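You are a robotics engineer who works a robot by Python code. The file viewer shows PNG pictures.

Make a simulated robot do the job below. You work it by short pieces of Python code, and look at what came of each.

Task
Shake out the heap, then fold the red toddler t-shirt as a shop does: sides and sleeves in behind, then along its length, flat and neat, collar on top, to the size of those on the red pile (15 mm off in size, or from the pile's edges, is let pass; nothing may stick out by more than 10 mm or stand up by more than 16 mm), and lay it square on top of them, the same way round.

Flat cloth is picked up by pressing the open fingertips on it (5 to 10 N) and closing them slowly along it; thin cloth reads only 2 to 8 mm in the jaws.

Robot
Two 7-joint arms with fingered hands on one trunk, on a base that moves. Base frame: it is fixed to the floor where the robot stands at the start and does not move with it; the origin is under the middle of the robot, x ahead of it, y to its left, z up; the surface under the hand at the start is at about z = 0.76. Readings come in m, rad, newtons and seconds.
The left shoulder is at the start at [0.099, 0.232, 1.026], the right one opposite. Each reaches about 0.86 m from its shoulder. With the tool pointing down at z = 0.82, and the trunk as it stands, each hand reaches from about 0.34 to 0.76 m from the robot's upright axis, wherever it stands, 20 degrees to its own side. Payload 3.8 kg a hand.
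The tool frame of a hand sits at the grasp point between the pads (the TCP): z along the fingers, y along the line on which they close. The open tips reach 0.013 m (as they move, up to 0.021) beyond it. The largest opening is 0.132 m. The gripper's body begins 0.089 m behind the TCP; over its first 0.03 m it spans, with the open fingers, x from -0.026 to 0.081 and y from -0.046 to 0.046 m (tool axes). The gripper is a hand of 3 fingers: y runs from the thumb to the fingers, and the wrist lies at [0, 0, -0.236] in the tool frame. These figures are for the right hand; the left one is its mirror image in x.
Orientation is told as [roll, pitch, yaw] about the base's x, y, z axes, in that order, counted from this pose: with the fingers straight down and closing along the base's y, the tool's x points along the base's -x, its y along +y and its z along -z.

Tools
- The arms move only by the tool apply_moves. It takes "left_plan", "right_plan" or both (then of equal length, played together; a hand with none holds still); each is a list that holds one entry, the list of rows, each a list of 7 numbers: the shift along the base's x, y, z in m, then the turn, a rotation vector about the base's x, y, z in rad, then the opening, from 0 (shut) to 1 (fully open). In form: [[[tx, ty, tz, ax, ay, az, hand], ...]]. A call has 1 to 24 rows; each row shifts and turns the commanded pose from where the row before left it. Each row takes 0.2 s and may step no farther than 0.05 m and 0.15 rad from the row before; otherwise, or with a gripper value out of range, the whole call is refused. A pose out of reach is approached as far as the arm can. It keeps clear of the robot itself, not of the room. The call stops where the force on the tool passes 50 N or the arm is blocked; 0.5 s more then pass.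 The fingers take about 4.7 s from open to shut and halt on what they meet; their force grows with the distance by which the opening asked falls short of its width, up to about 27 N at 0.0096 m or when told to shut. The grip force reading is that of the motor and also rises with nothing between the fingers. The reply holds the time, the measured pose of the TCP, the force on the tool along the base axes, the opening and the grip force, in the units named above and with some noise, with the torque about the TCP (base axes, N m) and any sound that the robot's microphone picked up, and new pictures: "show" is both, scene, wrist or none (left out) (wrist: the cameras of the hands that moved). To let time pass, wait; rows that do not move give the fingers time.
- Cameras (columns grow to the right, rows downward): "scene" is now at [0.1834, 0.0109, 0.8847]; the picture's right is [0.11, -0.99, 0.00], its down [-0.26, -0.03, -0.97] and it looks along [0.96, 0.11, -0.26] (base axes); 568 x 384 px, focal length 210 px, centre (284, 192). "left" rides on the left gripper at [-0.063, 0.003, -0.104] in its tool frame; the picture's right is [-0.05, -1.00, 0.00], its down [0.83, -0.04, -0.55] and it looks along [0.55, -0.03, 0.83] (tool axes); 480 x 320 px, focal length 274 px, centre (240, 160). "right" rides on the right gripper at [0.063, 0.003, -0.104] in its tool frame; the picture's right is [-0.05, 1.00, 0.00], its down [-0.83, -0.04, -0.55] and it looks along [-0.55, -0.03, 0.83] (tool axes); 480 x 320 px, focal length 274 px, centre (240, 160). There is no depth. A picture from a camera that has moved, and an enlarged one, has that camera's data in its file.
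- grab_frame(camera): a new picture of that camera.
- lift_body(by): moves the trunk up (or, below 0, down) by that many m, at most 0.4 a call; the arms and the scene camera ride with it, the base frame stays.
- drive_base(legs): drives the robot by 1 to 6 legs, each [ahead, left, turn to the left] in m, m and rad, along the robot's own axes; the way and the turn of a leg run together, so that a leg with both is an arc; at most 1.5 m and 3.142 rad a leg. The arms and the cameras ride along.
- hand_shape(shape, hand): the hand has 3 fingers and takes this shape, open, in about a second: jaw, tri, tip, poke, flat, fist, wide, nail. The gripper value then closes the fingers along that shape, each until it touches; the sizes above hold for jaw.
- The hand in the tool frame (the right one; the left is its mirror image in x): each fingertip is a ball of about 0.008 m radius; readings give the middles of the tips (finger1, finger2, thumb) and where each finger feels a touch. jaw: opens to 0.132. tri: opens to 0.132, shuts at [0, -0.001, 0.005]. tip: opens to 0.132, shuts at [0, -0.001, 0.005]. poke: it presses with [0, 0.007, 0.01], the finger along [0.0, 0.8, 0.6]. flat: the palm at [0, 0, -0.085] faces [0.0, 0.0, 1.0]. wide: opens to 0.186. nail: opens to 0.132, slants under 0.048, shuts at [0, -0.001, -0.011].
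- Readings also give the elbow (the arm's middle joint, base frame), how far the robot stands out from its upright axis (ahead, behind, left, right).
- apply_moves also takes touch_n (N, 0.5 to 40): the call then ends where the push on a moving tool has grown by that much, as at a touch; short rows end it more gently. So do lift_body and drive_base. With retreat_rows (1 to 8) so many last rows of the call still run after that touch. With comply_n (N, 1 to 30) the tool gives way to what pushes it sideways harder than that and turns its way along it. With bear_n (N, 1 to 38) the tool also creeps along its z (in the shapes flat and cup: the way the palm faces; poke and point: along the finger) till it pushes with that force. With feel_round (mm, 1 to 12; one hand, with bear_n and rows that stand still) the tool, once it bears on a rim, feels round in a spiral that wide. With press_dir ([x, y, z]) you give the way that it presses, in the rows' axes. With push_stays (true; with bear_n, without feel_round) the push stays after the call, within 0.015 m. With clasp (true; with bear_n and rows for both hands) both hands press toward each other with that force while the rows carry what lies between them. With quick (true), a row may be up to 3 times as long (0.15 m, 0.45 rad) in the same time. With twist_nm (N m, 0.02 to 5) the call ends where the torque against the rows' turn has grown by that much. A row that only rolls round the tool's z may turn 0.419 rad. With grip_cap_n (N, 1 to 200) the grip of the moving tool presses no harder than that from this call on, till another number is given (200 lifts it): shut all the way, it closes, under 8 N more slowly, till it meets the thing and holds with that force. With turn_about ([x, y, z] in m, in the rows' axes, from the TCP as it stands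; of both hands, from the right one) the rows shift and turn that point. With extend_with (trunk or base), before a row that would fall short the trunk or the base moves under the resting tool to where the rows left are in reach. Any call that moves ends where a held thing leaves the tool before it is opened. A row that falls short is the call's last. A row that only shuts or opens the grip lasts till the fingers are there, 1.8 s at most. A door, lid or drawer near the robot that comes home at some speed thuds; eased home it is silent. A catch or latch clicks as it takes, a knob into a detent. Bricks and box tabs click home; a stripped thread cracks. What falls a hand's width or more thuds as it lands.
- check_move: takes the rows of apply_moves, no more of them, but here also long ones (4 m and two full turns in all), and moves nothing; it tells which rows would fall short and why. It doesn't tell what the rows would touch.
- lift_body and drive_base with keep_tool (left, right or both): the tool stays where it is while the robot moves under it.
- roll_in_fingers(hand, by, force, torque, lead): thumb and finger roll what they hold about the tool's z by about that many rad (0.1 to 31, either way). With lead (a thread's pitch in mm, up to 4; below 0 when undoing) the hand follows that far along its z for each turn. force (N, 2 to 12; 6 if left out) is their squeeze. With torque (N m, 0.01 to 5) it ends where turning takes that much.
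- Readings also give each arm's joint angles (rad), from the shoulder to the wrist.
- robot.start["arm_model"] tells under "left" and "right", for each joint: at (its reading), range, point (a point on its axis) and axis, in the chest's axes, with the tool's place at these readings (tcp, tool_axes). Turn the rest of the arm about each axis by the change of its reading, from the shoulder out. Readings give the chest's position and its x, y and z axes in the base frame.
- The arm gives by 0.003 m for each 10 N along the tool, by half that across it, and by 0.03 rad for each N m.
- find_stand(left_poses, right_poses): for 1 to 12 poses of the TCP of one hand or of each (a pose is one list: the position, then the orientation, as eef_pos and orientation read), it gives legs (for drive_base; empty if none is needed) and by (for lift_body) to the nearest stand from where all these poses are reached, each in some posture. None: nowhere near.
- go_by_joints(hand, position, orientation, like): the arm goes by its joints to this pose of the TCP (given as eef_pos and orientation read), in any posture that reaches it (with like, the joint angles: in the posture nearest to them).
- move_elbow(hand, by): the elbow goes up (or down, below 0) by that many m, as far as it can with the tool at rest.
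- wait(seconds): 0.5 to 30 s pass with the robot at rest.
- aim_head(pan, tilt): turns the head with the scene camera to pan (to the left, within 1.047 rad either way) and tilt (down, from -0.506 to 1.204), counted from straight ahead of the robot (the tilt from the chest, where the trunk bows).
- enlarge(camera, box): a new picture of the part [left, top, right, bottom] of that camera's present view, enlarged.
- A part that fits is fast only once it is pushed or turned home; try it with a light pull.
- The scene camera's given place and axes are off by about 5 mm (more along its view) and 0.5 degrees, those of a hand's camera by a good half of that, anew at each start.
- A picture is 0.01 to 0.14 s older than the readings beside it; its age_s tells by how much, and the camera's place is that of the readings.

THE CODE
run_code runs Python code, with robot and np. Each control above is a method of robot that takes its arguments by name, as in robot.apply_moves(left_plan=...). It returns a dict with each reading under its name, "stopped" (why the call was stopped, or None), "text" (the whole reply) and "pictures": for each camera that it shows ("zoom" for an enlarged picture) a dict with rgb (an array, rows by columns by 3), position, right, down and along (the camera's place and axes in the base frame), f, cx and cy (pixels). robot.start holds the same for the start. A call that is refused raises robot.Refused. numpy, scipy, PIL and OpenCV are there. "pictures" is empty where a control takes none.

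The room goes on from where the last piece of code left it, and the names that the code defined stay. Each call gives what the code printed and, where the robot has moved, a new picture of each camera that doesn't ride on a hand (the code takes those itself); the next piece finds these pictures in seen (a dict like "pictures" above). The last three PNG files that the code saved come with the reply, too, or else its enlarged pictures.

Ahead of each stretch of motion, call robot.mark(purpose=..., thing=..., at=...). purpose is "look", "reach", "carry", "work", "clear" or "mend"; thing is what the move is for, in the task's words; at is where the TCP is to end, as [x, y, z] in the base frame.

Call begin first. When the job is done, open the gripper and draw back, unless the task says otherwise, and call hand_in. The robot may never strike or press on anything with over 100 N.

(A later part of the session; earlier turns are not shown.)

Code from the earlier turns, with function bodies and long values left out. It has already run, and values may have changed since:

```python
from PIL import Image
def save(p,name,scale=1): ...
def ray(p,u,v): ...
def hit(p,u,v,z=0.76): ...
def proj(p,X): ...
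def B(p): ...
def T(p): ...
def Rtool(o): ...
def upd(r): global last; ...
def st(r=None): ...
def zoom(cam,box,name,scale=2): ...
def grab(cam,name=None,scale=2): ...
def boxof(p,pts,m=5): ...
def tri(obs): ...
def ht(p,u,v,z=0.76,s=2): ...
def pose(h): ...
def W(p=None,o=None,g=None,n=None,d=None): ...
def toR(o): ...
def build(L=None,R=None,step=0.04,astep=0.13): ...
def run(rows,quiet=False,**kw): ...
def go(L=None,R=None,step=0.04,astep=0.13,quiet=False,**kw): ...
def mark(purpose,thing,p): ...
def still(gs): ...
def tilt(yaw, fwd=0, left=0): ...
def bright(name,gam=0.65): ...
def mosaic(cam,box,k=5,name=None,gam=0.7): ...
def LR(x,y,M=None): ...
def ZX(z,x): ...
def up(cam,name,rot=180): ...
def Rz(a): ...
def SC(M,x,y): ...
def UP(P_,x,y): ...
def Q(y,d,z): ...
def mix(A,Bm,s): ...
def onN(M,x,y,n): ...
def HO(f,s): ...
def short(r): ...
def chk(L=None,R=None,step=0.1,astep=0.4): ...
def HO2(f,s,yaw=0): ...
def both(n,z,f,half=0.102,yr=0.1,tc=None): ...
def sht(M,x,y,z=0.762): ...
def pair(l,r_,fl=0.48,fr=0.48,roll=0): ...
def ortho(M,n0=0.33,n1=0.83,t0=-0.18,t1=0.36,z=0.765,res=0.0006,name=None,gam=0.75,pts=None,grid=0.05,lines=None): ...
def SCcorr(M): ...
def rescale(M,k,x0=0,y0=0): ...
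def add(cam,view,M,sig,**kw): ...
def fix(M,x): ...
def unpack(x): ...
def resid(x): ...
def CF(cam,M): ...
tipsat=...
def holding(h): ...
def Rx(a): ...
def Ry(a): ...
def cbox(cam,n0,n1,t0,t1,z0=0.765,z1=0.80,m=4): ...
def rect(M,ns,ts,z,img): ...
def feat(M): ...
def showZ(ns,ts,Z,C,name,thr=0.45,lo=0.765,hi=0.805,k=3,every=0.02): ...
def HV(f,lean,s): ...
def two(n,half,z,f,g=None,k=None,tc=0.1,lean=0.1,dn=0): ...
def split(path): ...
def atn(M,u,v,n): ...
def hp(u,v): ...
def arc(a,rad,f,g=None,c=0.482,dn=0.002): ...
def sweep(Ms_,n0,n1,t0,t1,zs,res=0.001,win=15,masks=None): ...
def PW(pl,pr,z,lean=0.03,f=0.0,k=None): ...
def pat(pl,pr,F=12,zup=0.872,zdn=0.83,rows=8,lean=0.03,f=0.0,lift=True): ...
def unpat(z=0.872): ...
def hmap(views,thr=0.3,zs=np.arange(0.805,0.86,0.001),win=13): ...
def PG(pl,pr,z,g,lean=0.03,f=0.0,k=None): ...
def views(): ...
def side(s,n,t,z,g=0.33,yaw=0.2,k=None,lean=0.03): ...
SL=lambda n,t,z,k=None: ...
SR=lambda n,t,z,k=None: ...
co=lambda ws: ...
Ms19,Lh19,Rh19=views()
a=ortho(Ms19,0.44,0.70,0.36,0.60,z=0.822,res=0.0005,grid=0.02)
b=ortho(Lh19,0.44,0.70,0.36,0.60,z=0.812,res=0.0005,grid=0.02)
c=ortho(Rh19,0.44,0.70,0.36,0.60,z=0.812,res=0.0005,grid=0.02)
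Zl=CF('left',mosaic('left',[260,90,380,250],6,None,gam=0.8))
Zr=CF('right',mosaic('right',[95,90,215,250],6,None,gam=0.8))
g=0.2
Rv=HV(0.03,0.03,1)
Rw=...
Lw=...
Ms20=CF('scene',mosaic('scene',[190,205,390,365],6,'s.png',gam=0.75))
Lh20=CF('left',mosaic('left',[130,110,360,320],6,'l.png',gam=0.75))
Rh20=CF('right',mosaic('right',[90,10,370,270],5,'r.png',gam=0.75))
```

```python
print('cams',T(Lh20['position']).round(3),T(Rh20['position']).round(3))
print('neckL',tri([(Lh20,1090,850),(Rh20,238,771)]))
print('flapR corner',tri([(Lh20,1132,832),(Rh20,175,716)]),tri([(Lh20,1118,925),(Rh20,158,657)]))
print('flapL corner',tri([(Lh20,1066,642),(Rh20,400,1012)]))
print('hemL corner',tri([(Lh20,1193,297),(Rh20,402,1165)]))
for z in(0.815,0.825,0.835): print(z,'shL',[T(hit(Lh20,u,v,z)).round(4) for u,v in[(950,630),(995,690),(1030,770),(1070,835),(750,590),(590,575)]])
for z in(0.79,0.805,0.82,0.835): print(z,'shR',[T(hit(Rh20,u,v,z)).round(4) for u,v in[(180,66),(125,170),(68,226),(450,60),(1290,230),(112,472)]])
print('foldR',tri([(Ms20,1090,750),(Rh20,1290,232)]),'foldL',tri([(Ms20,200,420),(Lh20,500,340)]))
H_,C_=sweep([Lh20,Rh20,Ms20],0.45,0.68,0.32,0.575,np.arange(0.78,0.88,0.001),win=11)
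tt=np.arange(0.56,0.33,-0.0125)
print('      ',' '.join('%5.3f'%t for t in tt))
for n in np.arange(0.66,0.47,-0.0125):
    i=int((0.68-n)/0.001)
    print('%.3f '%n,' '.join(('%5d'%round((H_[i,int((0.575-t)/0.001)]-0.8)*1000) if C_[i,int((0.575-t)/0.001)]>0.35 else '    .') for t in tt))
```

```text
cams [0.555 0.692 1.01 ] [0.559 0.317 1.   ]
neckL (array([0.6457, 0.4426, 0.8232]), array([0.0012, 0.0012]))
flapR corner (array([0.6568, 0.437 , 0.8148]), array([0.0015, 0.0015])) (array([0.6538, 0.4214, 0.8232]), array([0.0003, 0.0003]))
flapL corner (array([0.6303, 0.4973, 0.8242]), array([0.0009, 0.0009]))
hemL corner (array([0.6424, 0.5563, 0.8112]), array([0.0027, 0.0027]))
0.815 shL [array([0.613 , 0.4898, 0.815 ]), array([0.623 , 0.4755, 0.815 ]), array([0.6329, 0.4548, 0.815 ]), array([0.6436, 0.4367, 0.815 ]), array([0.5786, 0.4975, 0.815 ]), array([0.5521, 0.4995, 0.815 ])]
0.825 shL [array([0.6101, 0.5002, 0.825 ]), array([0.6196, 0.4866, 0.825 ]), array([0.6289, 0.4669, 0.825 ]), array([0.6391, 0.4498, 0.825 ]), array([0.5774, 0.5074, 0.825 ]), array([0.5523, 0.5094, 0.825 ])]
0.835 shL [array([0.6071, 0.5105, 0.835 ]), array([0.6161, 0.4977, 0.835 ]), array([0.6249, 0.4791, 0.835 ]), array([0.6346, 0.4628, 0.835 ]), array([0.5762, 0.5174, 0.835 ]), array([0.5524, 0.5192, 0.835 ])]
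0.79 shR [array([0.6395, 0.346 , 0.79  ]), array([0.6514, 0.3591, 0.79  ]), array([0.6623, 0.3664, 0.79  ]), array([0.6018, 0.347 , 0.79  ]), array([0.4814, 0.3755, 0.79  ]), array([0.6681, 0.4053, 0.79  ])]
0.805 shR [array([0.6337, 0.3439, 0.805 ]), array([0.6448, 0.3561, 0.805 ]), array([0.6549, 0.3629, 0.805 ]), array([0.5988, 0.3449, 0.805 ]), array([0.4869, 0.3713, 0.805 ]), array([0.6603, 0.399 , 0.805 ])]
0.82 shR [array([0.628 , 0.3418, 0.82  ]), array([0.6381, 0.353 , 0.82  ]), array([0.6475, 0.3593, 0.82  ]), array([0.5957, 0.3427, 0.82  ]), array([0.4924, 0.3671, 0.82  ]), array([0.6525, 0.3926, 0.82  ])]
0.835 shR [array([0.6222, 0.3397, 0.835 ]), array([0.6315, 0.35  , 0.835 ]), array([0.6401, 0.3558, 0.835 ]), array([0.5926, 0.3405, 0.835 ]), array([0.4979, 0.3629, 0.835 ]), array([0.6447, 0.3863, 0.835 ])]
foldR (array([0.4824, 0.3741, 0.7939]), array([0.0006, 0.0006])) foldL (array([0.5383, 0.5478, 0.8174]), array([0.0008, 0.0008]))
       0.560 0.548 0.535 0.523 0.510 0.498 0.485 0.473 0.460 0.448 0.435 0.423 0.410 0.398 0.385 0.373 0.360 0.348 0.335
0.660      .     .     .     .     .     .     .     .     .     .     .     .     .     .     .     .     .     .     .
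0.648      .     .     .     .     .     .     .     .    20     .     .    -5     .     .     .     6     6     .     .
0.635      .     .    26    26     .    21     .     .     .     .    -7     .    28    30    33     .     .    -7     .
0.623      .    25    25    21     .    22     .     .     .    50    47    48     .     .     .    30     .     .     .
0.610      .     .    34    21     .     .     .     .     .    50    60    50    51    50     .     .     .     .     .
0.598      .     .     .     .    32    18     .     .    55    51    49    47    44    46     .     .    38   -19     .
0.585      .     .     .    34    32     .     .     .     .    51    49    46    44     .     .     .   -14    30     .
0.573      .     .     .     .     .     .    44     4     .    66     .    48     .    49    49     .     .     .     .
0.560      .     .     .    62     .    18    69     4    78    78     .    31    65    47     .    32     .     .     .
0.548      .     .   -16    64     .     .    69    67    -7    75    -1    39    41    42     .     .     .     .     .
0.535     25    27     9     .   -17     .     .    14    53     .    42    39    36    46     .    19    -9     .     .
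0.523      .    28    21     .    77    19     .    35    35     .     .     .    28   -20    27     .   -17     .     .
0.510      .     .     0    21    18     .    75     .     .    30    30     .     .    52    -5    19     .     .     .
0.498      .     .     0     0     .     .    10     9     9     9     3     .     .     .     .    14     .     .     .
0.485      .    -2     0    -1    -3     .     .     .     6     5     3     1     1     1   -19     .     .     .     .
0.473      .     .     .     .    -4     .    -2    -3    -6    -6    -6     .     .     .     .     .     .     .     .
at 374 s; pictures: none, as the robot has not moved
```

```python
Lw=[W([0.645,0.485,0.895],HV(-0.35,0.1,-1),0.4,n=14)]
Rw=[W([0.665,0.35,0.885],HV(-0.40,0.1,1),0.4,n=14)]
if chk(co(Lw),co(Rw)):
    mark('mend','red toddler t-shirt',[0.645,0.485,0.895])
    go(Lw,Rw)
    Lh21=CF('left',mosaic('left',[90,0,390,240],4,'l.png',gam=0.75));Rh21=CF('right',mosaic('right',[90,0,390,240],4,'r.png',gam=0.75))
    Ms21=CF('scene',mosaic('scene',[220,190,390,300],6,'s.png',gam=0.75))
```

```text
['every row is in reach']
  >> left joints allow a turn about the tool's z of: [3.84, -2.618] | right joints allow a turn about the tool's z of: [5.76, -0.524]
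left T [0.6458 0.4837 0.8952] rpyT [0.349 0.094 1.602] F [-0.6 -0.1  0.6] w 0.0527 gf 0.1 q [ 2.16  0.52 -1.9   0.98 -0.72  1.46  0.72]
right T [0.665  0.3508 0.8839] rpyT [ 0.403 -0.087  1.534] F [ 0.5  0.1 -0.2] w 0.0525 gf 0.1 q [ 1.86  0.68 -1.37  0.94  1.95 -1.75 -2.44]
stopped None t 376.9
at 377 s; pictures: scene, l.png, r.png, s.png
```

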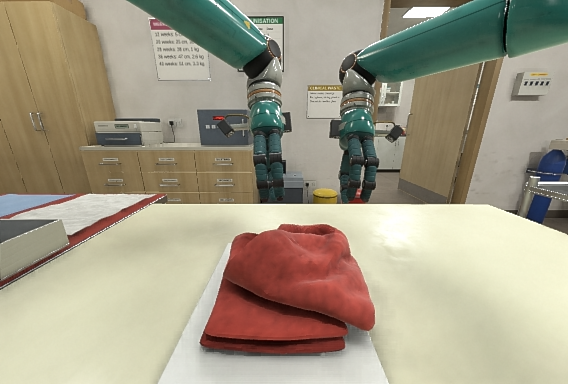

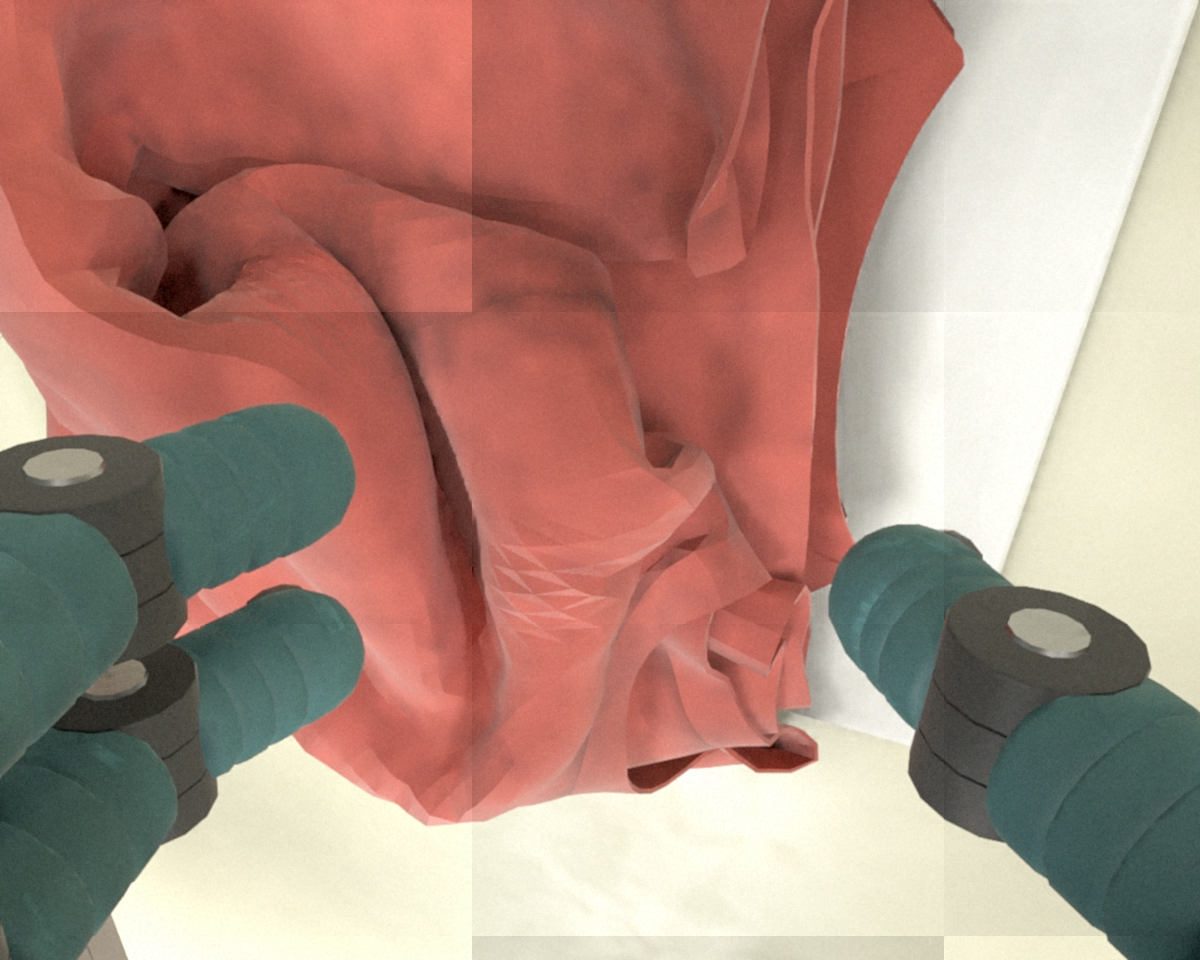

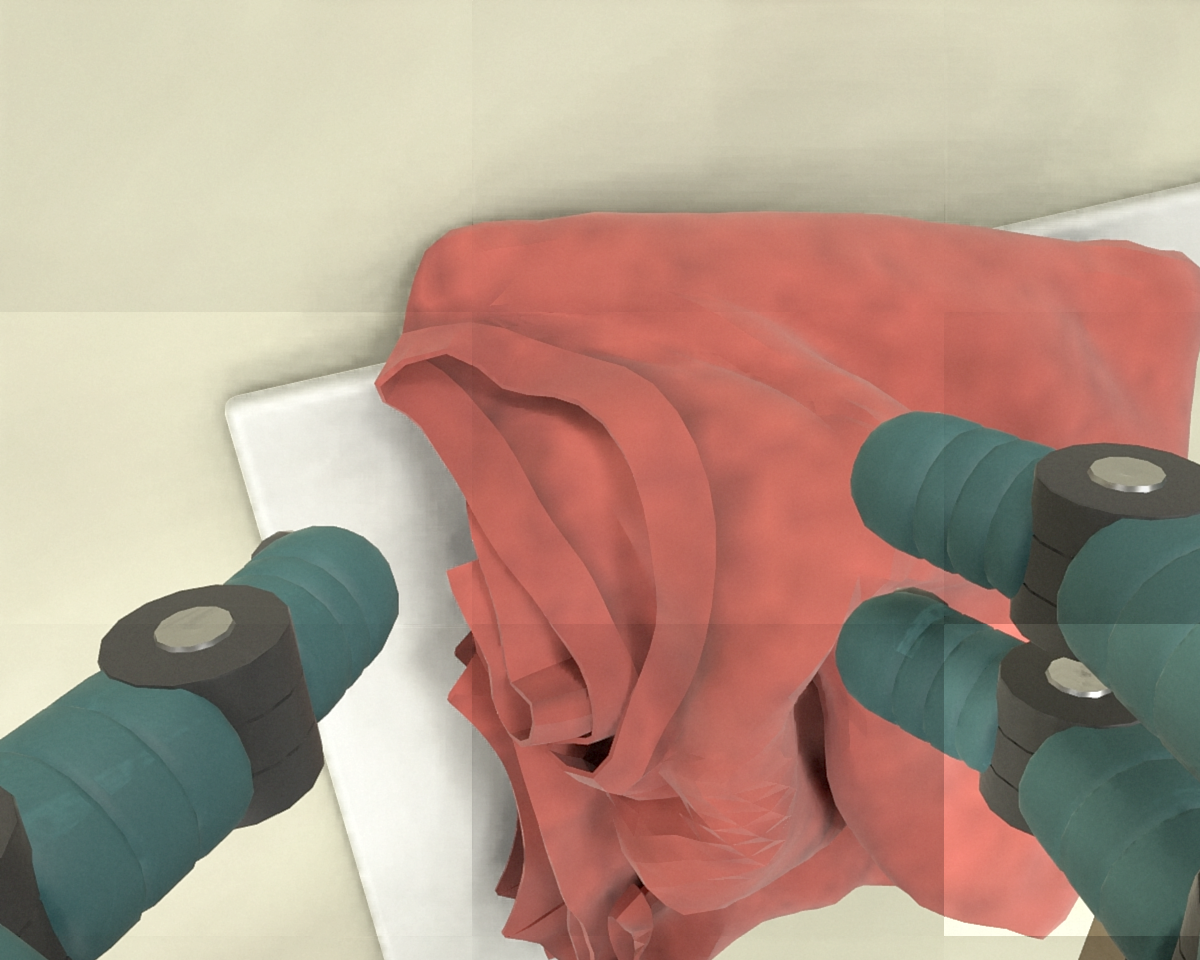

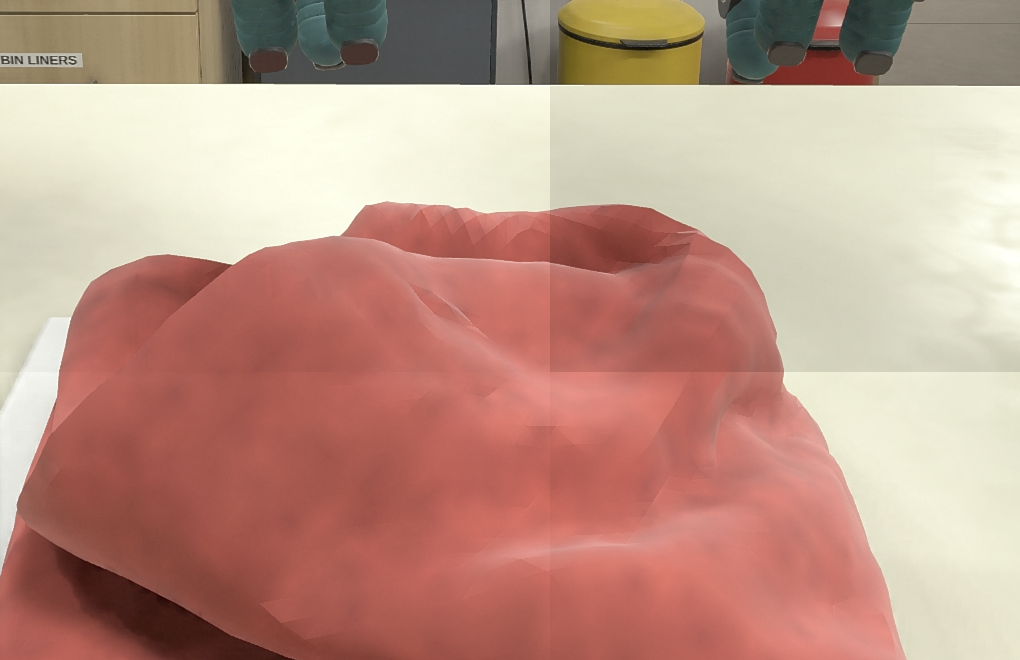

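```python
print('cams',T(Lh21['position']).round(3),T(Rh21['position']).round(3))
print('shL corner',tri([(Lh20,952,632),(Lh21,598,256)]))
print('shL mid',tri([(Lh20,996,692),(Lh21,613,303)]))
print('shL in',tri([(Lh20,1070,838),(Lh21,652,468)]))
print('bump',tri([(Lh20,1090,850),(Lh21,713,482)]))
print('flapL',tri([(Lh20,1066,642),(Lh21,692,275)]))
print('neckR',tri([(Rh20,68,226),(Rh21,375,383)]),tri([(Rh21,375,383),(Lh21,817,757)]))
print('shR corner',tri([(Rh20,178,68),(Rh21,437,243)]))
print('shR rib',tri([(Rh20,123,176),(Rh21,403,335)]))
print('neckL?',tri([(Rh20,238,771),(Rh21,520,742)]),tri([(Rh21,520,742),(Lh21,772,580)]),tri([(Rh21,566,773),(Lh21,712,482)]))
print('hemR corner',tri([(Rh20,111,472),(Rh21,448,572)]))
def hm2(views,n0,n1,t0,t1,dn=0.008,dt=0.008,zs=np.arange(0.77,0.88,0.001),win=9,thr=0.35):
    H_,C_=sweep(views,n0-0.02,n1+0.02,t0-0.02,t1+0.02,zs,win=win)
    tt=np.arange(t1,t0-1e-6,-dt)
    print('      ',' '.join('%5.3f'%t for t in tt))
    for n in np.arange(n1,n0-1e-6,-dn):
        i=int(round((n1+0.02-n)/0.001))
        print('%.3f '%n,' '.join(('%5d'%round((H_[i,int(round((t1+0.02-t)/0.001))]-0.8)*1000) if C_[i,int(round((t1+0.02-t)/0.001))]>thr else '    .') for t in tt))
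hm2([Lh20,Lh21],0.57,0.65,0.43,0.53,zs=np.arange(0.80,0.87,0.001))
hm2([Rh20,Rh21],0.58,0.66,0.335,0.42,zs=np.arange(0.77,0.86,0.001))
```

```text
cams [0.674 0.557 0.987] [0.701 0.277 0.973]
shL corner (array([0.6134, 0.4909, 0.816 ]), array([0.0004, 0.0004]))
shL mid (array([0.6197, 0.4876, 0.8259]), array([0.0005, 0.0005]))
shL in (array([0.6326, 0.4682, 0.8396]), array([0.0001, 0.0001]))
bump (array([0.6397, 0.4631, 0.8353]), array([0.0029, 0.0029]))
flapL (array([0.6311, 0.4925, 0.8196]), array([0.0002, 0.0002]))
neckR (array([0.6687, 0.3691, 0.7764]), array([0.0005, 0.0005])) (array([0.6679, 0.3649, 0.7842]), array([0.0019, 0.0019]))
shR corner (array([0.6497, 0.3495, 0.764 ]), array([0.0004, 0.0004]))
shR rib (array([0.6605, 0.3635, 0.7702]), array([0.0004, 0.0004]))
neckL? (array([0.6561, 0.4547, 0.7999]), array([0.0041, 0.0041])) (array([0.6553, 0.4355, 0.814 ]), array([0.004, 0.004])) (array([0.6429, 0.4525, 0.8114]), array([0.0061, 0.0061]))
hemR corner (array([0.6648, 0.4022, 0.7961]), array([0.0005, 0.0005]))
       0.530 0.522 0.514 0.506 0.498 0.490 0.482 0.474 0.466 0.458 0.450 0.442 0.434
0.650      .     .     5     4     2    10     9    13    13    12    11     9    24
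0.642      .    22     .     .     .     .     7    11    11    11     9     4    25
0.634     23    22    23    23    23    41    36    12    10    40    41     3     .
0.626     53    19    23    23    23     .    36    34    35    40    42     6     .
0.618     55    15    15    16    20    17    15    36    35    32    49    50    48
0.610      .     9     .    17    17    18    37    39    33    52    33     .    47
0.602      .     9     8    16    16    16    33    34    33    34    34    33    33
0.594     62     9     8    14    14    14    33    33    33    33    34    35    35
0.586     59     8     7    12    13    30    32    31    32    32    35    36    37
0.578      .    26     9    10    12    13    26    33    33    31    36    35    33
0.570      .    14    10     9    11    23    22    21    21     .     .     .     .
       0.420 0.412 0.404 0.396 0.388 0.380 0.372 0.364 0.356 0.348 0.340
0.660      3     2     1     .     .   -20   -22   -24     .     .     .
0.652      7     7   -23   -22     1   -17   -17   -17   -30     .     .
0.644     37   -18    28    28     3     .   -17   -17   -30     .     .
0.636     -9    20    40     6    44    22     3   -16   -14   -10     .
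0.628     37    19    38     3    22    41    42    31   -23   -23     .
0.620     15    17    48    38    28    25    12   -13   -14   -22     .
0.612     44     2    48    49    28    26    12   -12   -12     .     .
0.604      .     1     .    47    47    28    18    11   -14     .     .
0.596    -22     1     1     .     .     .    21     9    -6     .     .
0.588    -21     5     2   -13    -5     .    21    20   -11    33     .
0.580      1     7     .     .    -1     .     .     0    40    41     .
at 377 s; pictures: none, as the robot has not moved
```

```python
RL=HV(-0.45,0.05,-1)
def bythumb(p,Rm,g,k=None,gcmd=None):
    hy=max(0.008+g*0.066,0.0105)
    return W(list(np.array(p)-Rm@np.array([0,-hy,0.004])),Rm,g if gcmd is None else gcmd,n=k)
Lw=[bythumb([0.668,0.474,0.85],RL,0.3,4),bythumb([0.649,0.474,0.8175],RL,0.3,5)]
if chk(co(Lw)):
    mark('mend','red toddler t-shirt',[0.604,0.474,0.825])
    go(Lw,None,step=0.02)
    print([q.round(4) for q in tipsat('left',0)])
    Lh22=CF('left',mosaic('left',[110,20,370,240],5,'l.png',gam=0.7));Rh22=CF('right',mosaic('right',[130,120,350,320],5,'r.png',gam=0.7))
```

```text
['every row is in reach']
  >> left joints allow a turn about the tool's z of: [3.84, -2.443]
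left T [0.6257 0.4745 0.8331] rpyT [0.448 0.047 1.593] F [-0.2  0.4  0.6] w 0.0395 gf 0.1 q [ 2.04  0.4  -1.91  0.86 -0.72  1.5   0.69]
right T [0.6649 0.3507 0.8838] rpyT [ 0.401 -0.085  1.532] F [ 0.6  0.1 -0.3] w 0.0525 gf 0.2 q [ 1.86  0.68 -1.37  0.94  1.95 -1.75 -2.44]
stopped None t 379.2
[array([0.5993, 0.4866, 0.8399]), array([0.5994, 0.4618, 0.8411]), array([0.6495, 0.4741, 0.8166])]
at 379 s; pictures: scene, l.png, r.png
```

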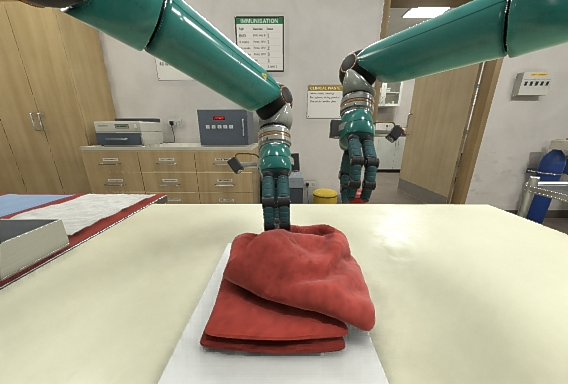

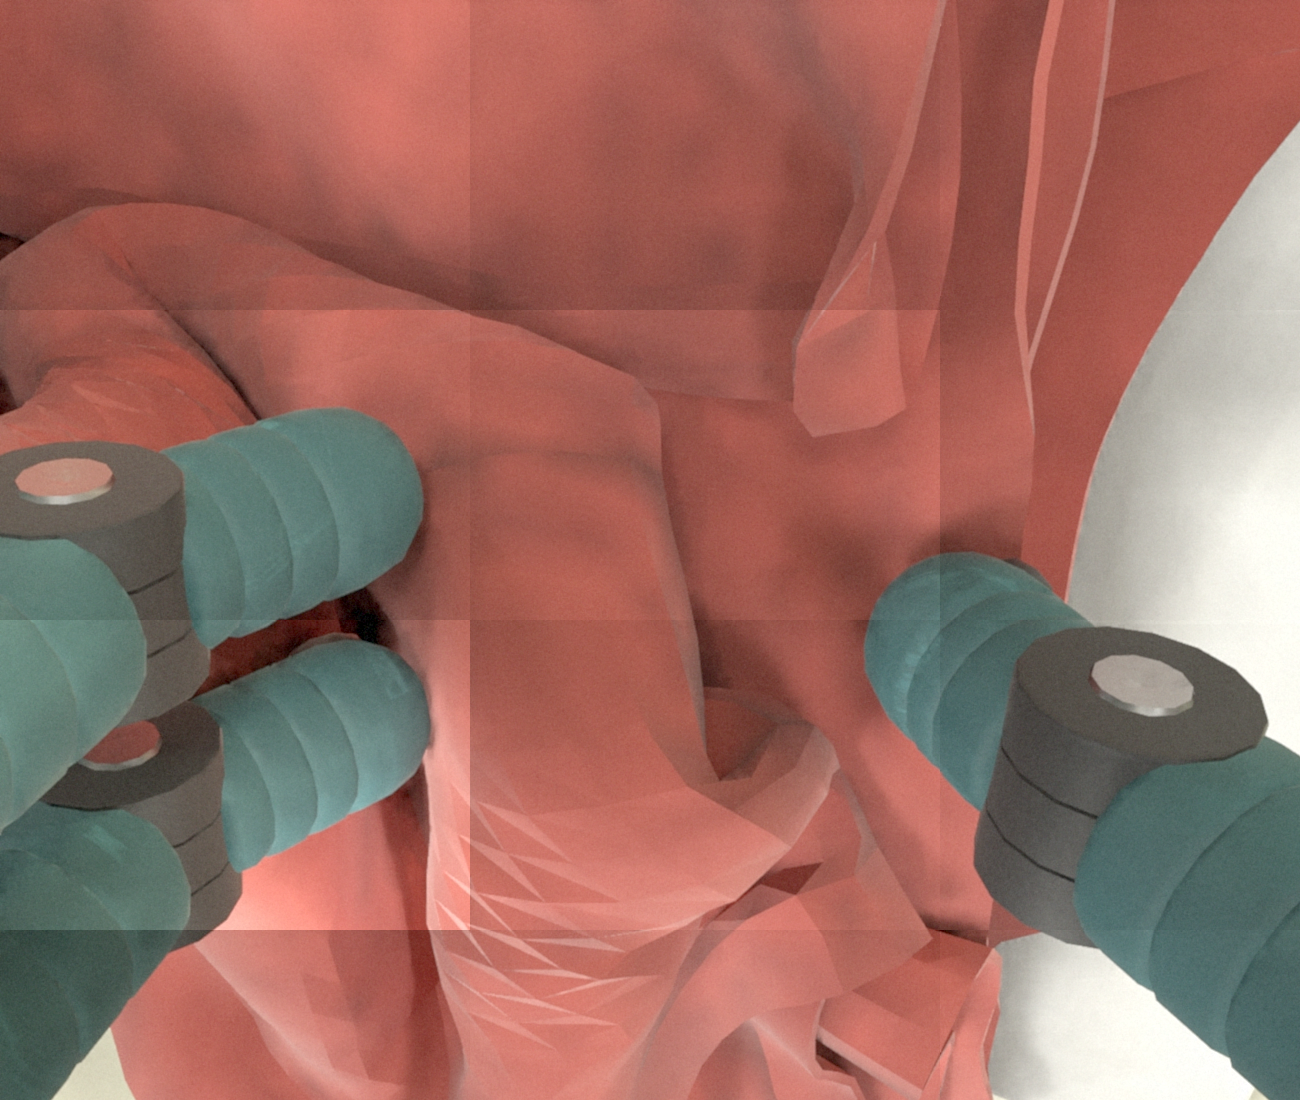

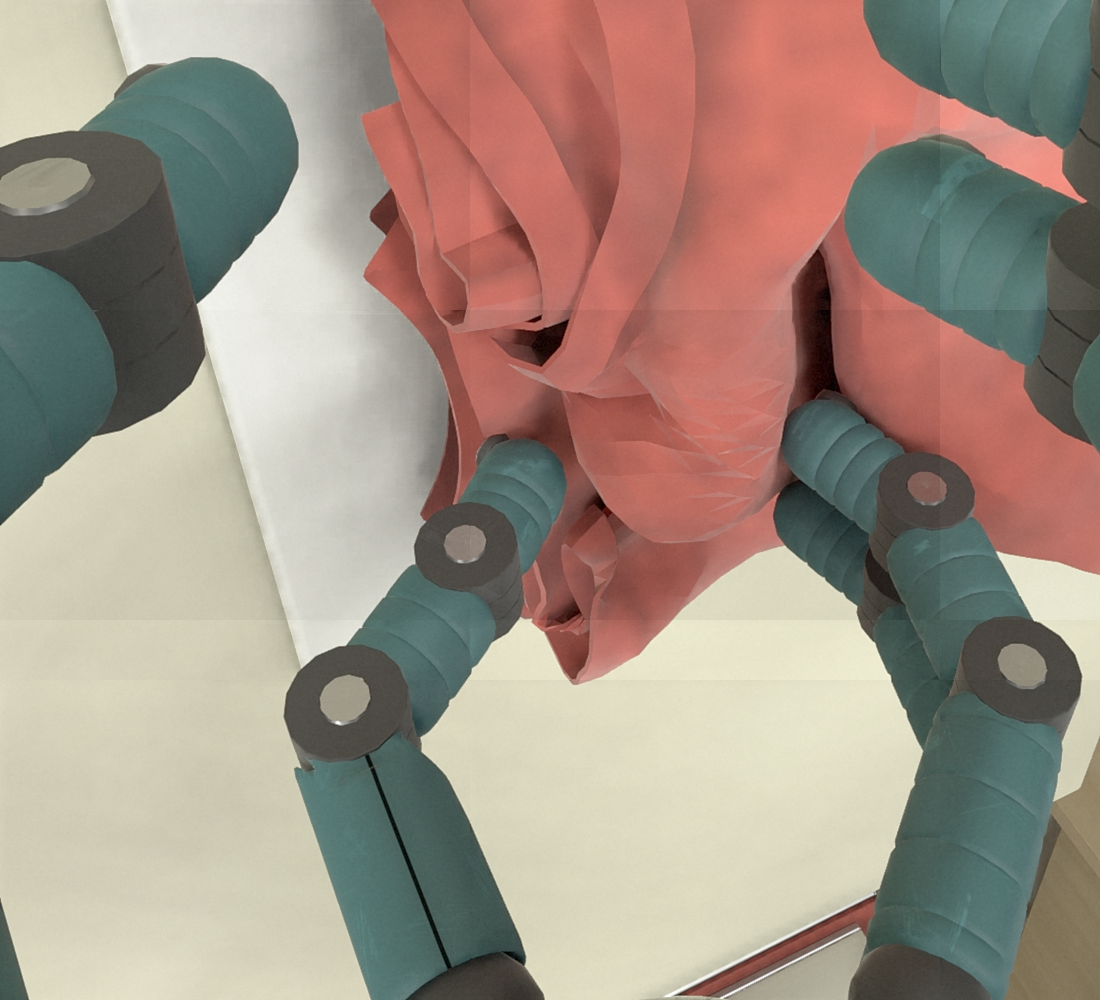

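```python
def curve_match(MA,ptsA,MB,ptsB):
    pb=np.array(ptsB,float);s=np.linspace(0,len(pb)-1,200);pb=np.stack([np.interp(s,range(len(pb)),pb[:,i]) for i in(0,1)],1)
    for a in ptsA:
        res=[tri([(MA,*a),(MB,*b)]) for b in pb];i=int(np.argmin([r[1].sum() for r in res]))
        print(a,pb[i].round(),res[i][0].round(4),res[i][1])
curve_match(Lh22,[(655,395),(662,480),(680,560),(695,640),(705,740)],Lh20,[(940,625),(970,655),(996,692),(1030,770),(1060,825),(1072,840)])
curve_match(Lh22,[(662,480),(680,560),(695,640),(705,740)],Rh22,[(565,395),(572,445),(590,485),(605,505),(640,530)])
curve_match(Lh22,[(662,480),(680,560),(695,640),(705,740)],Lh21,[(598,256),(613,303),(630,370),(645,440),(652,468)])
print('neck tip',tri([(Lh22,830,745),(Rh22,510,365)]),tri([(Lh22,833,765),(Lh21,713,482)]))
print('thumb in R',proj(Rh22,B(tipsat('left',0)[2])).round(),'fingers',proj(Rh22,B(tipsat('left',0)[1])).round())
```

```text
(655, 395) [940. 625.] [0.6123 0.4879 0.8115] [0.0005 0.0005]
(662, 480) [988. 681.] [0.6189 0.486  0.8226] [0. 0.]
(680, 560) [1008.  720.] [0.6226 0.4805 0.826 ] [0. 0.]
(695, 640) [1025.  757.] [0.6259 0.4746 0.8288] [0. 0.]
(705, 740) [1053.  812.] [0.6303 0.4696 0.8358] [0. 0.]
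(662, 480) [640. 530.] [0.6266 0.4901 0.8278] [0.0049 0.0049]
(680, 560) [640. 530.] [0.6291 0.4848 0.831 ] [0.004 0.004]
(695, 640) [639. 529.] [0.6315 0.4795 0.8342] [0.0033 0.0033]
(705, 740) [639. 529.] [0.6342 0.4729 0.8385] [0.0027 0.0027]
(662, 480) [614. 306.] [0.6197 0.487  0.8245] [0. 0.]
(680, 560) [625. 350.] [0.6227 0.4807 0.8263] [0. 0.]
(695, 640) [635. 395.] [0.6259 0.4747 0.829 ] [0. 0.]
(705, 740) [646. 445.] [0.6307 0.4705 0.8368] [0. 0.]
neck tip (array([0.6416, 0.4543, 0.8096]), array([0.0066, 0.0066])) (array([0.636 , 0.4505, 0.8101]), array([0.0005, 0.0005]))
thumb in R [527. 474.] fingers [840. 431.]
at 379 s; pictures: none, as the robot has not moved
```

```python
Lw=[]
for i in range(1,9):
    a=i/8
    Lw.append(bythumb([0.649+(0.610-0.649)*min(1,a*1.1),0.473,0.816+0.001*a],RL,0.3*(1-a),1))
Lw.append(W(None,None,0,n=4))
go(Lw,None)
print(holding('left'),[q.round(4) for q in tipsat('left',0)])
Lh23=CF('left',mosaic('left',[110,20,370,240],5,'l.png',gam=0.7));Rh23=CF('right',mosaic('right',[130,120,350,320],5,'r.png',gam=0.7))
```

```text
>> left joints allow a turn about the tool's z of: [3.84, -2.443]
left T [0.6025 0.4738 0.825 ] rpyT [0.457 0.038 1.595] F [ 0.2 -0.1  0.7] w 0.0065 gf 27.8 q [ 2.05  0.45 -1.92  1.01 -0.73  1.42  0.76]
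right T [0.665  0.3507 0.8838] rpyT [ 0.401 -0.085  1.532] F [ 0.6  0.2 -0.4] w 0.0525 gf 0.1 q [ 1.86  0.68 -1.37  0.94  1.95 -1.75 -2.44]
stopped None t 381.6
(-0.005, 0.012299999999999998) [array([0.5942, 0.4857, 0.8238]), array([0.5939, 0.4616, 0.8252]), array([0.607 , 0.4744, 0.823 ])]
at 382 s; pictures: scene, l.png, r.png
```

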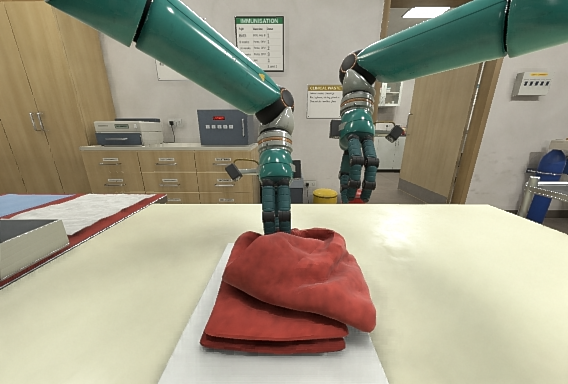

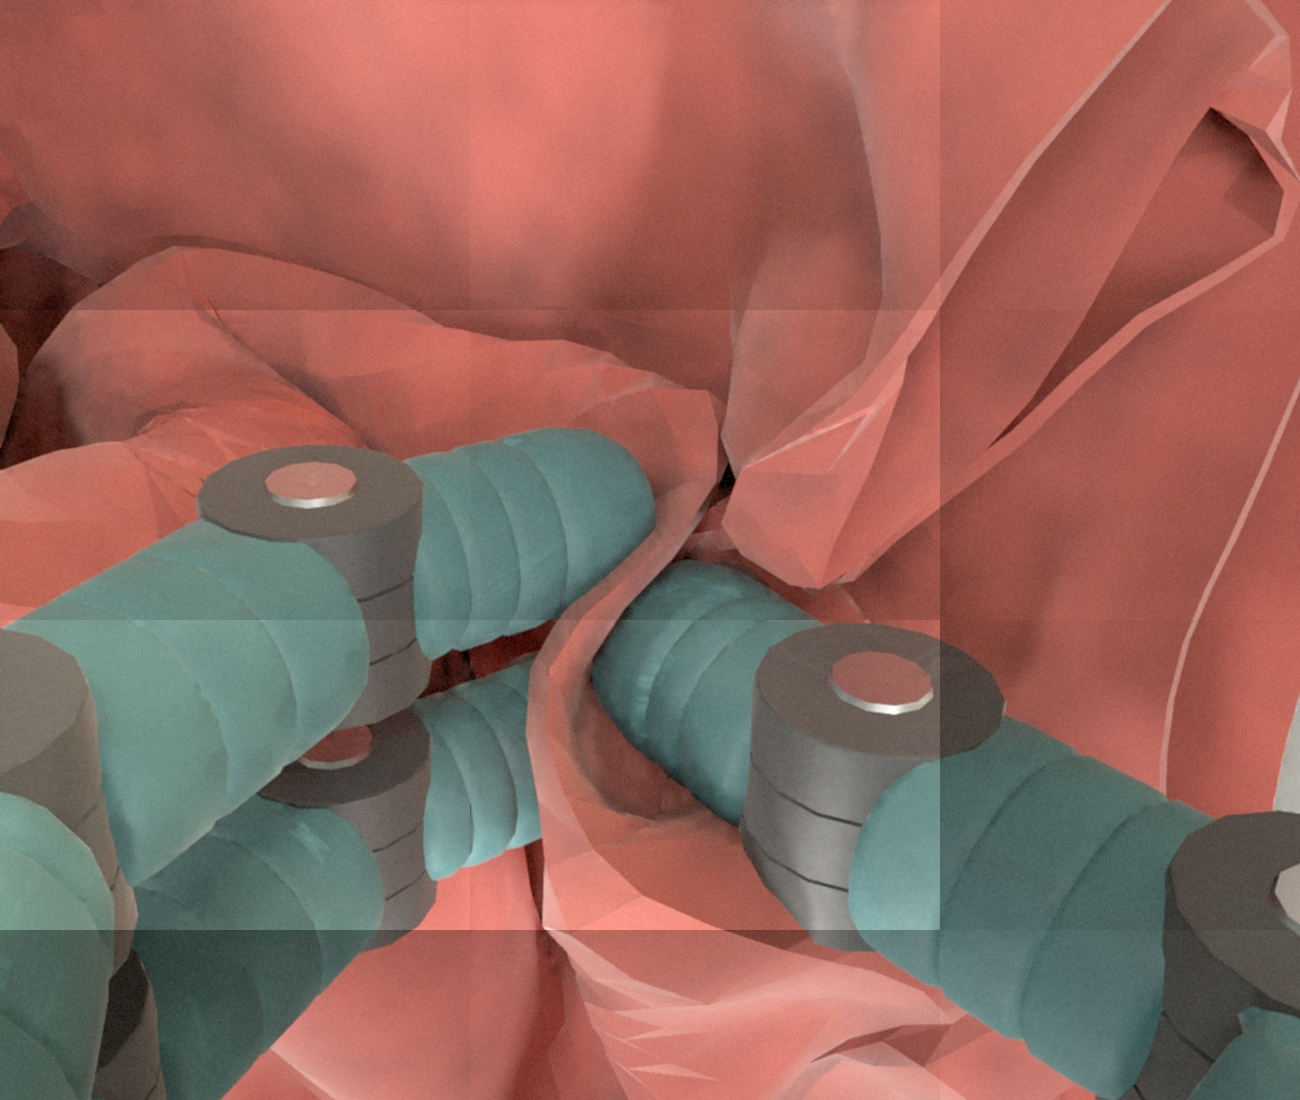

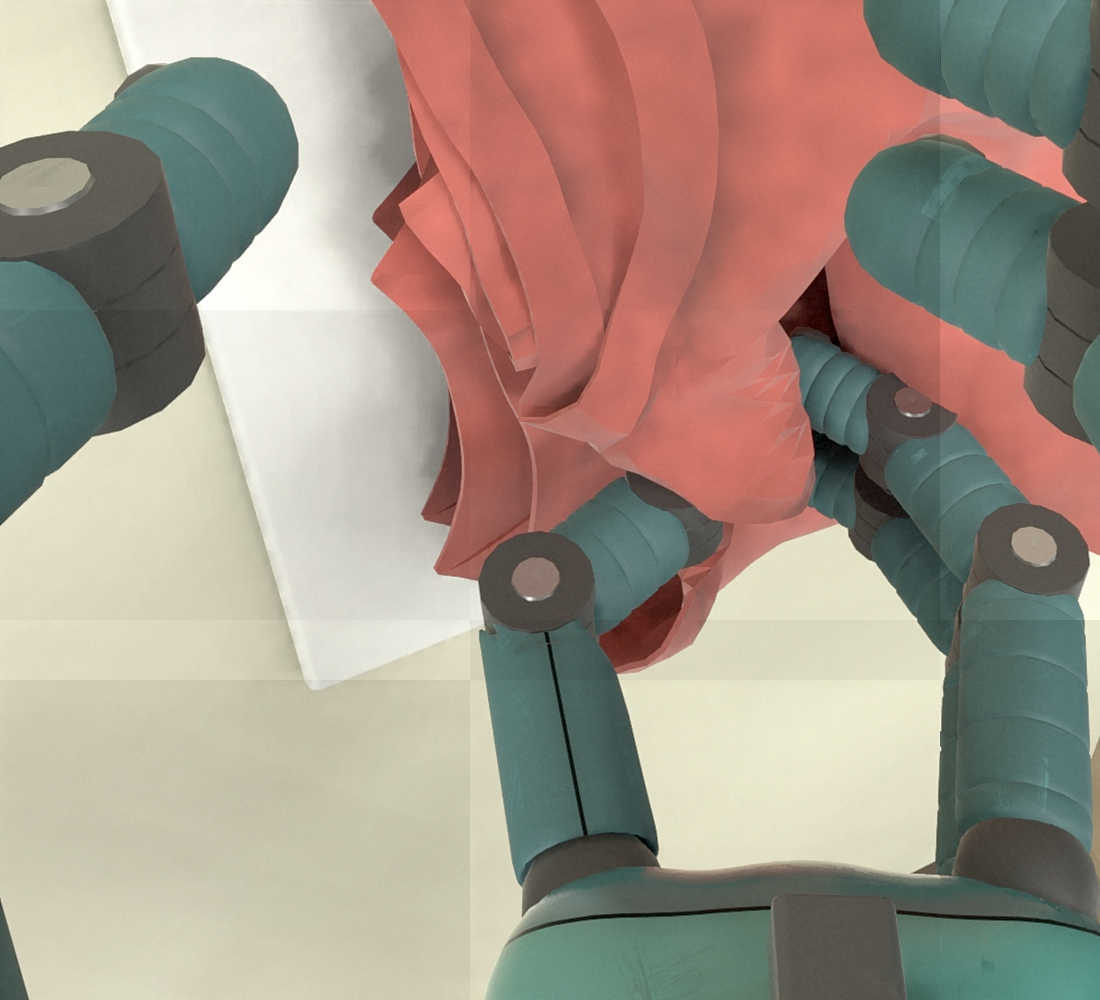

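```python
Lw=[W([0.607,0.482,0.86],HV(-0.4,0.08,-1),0,n=6)]
mark('mend','red toddler t-shirt',[0.607,0.482,0.86])
go(Lw,None)
print(holding('left'))
Lh24=CF('left',mosaic('left',[70,0,410,240],4,'l.png',gam=0.7));Rh24=CF('right',mosaic('right',[130,40,370,320],4,'r.png',gam=0.7))
```

```text
>> left joints allow a turn about the tool's z of: [4.014, -2.443]
left T [0.6066 0.4816 0.8595] rpyT [0.401 0.077 1.597] F [-0.5 -0.2  0. ] w 0.0065 gf 26.7 q [ 2.13  0.55 -1.93  1.15 -0.72  1.36  0.78]
right T [0.6649 0.3508 0.8838] rpyT [ 0.401 -0.085  1.534] F [ 0.6  0.1 -0.3] w 0.0525 gf 0.0 q [ 1.85  0.68 -1.37  0.94  1.95 -1.75 -2.44]
stopped None t 383.1
(-0.005, 0.012299999999999998)
at 383 s; pictures: scene, l.png, r.png
```

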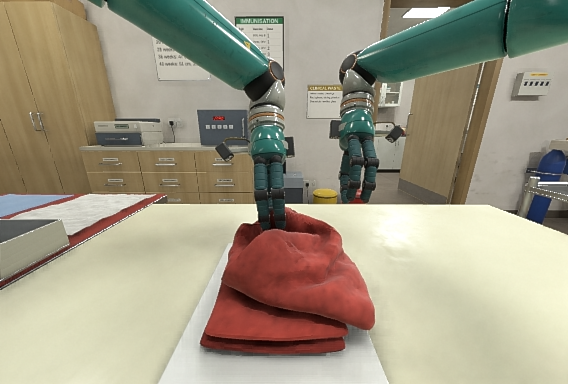

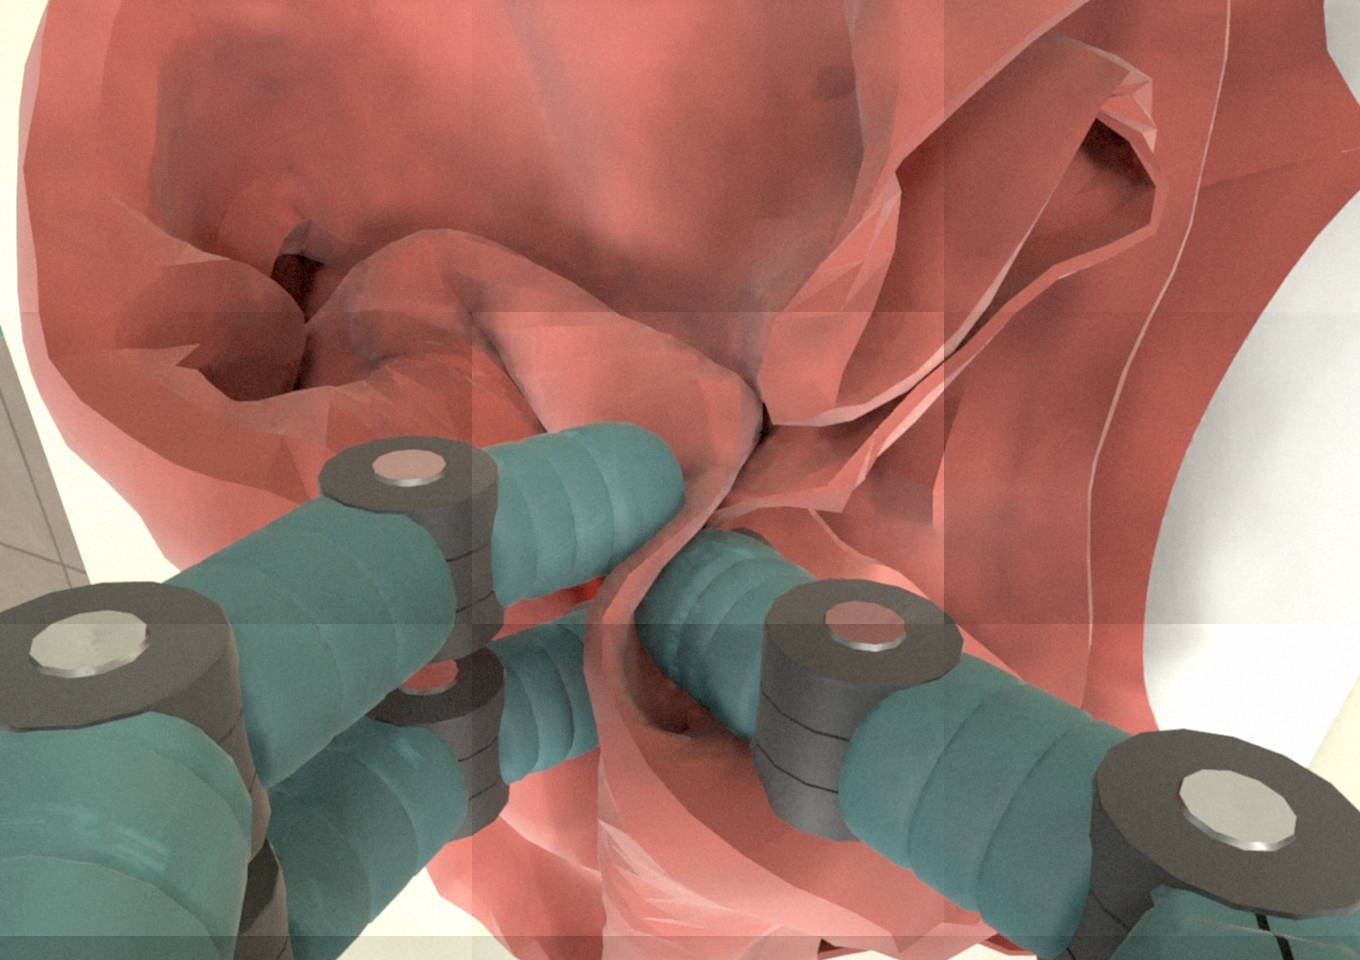

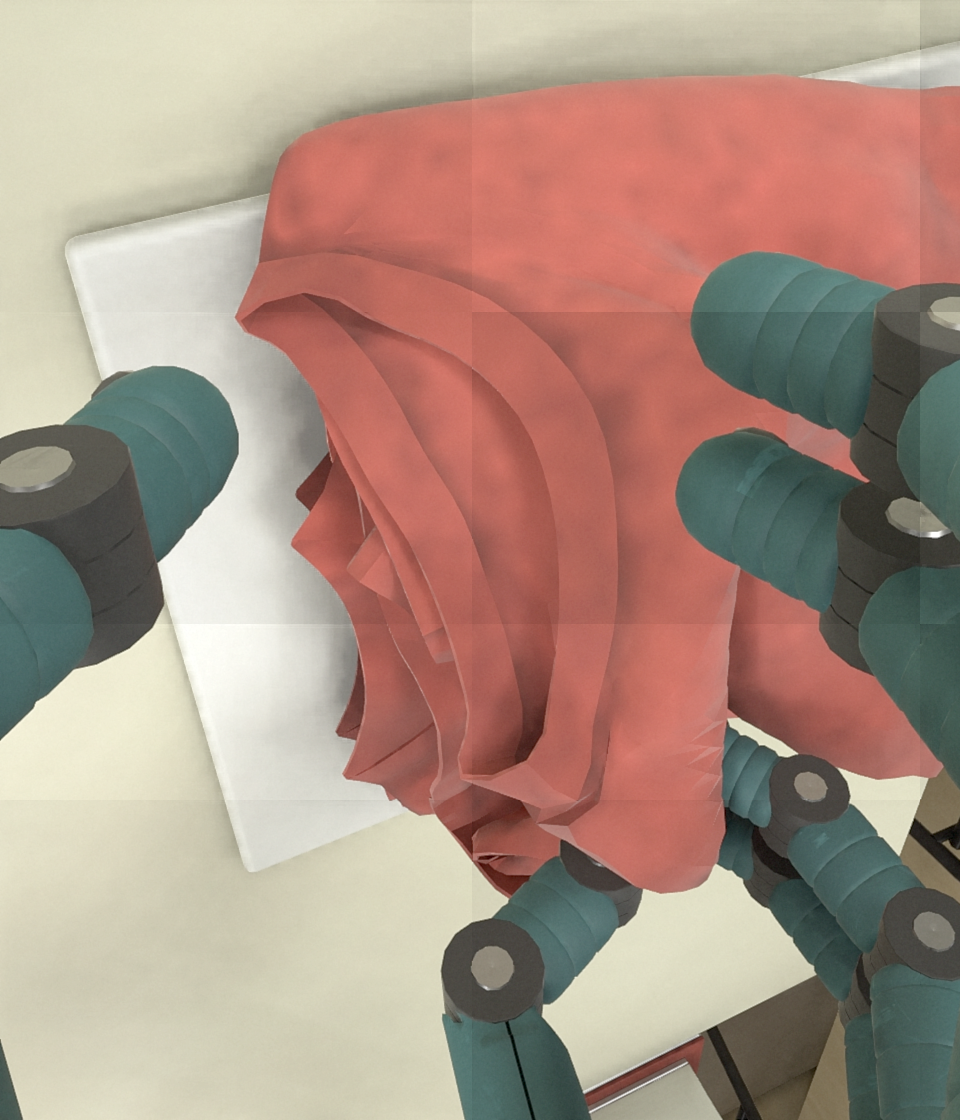

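```python
th=tipsat('left',0)[2];print(th.round(4))
RL2=HV(-0.62,0.06,-1)
def bythumb(p,Rm,g,k=None,gcmd=None,hy=None):
    hy=hy or max(0.008+g*0.066,0.006)
    return W(list(np.array(p)-Rm@np.array([0,-hy,0.004])),Rm,g if gcmd is None else gcmd,n=k)
p0=th+np.array([0,0,0.004])
Lw=[bythumb(p0,RL2,0,4,hy=0.005)]+[bythumb(p0,RL2,gg,1) for gg in(0.07,0.11,0.15,0.19,0.22)]+[W(None,None,0.22,n=4)]
if chk(co(Lw)):
    go(Lw,None)
    print([q.round(4) for q in tipsat('left',0)])
    Lh25=CF('left',mosaic('left',[70,0,410,240],4,'l.png',gam=0.7));Rh25=CF('right',mosaic('right',[130,40,370,320],4,'r.png',gam=0.7))
```

```text
[0.6112 0.4822 0.8577]
['every row is in reach']
  >> left joints allow a turn about the tool's z of: [3.84, -2.443]
left T [0.5952 0.4821 0.8783] rpyT [0.618 0.049 1.611] F [-0.   0.1  0.2] w 0.0286 gf 0.1 q [ 2.07  0.44 -1.89  0.88 -0.61  1.66  0.71]
right T [0.6649 0.3507 0.8838] rpyT [ 0.401 -0.085  1.534] F [ 0.6  0.3 -0.5] w 0.0525 gf 0.0 q [ 1.85  0.68 -1.37  0.94  1.95 -1.75 -2.44]
stopped None t 385.9
[array([0.5737, 0.4932, 0.8866]), array([0.5734, 0.4691, 0.8881]), array([0.6112, 0.4821, 0.8615])]
at 386 s; pictures: scene, l.png, r.png
```

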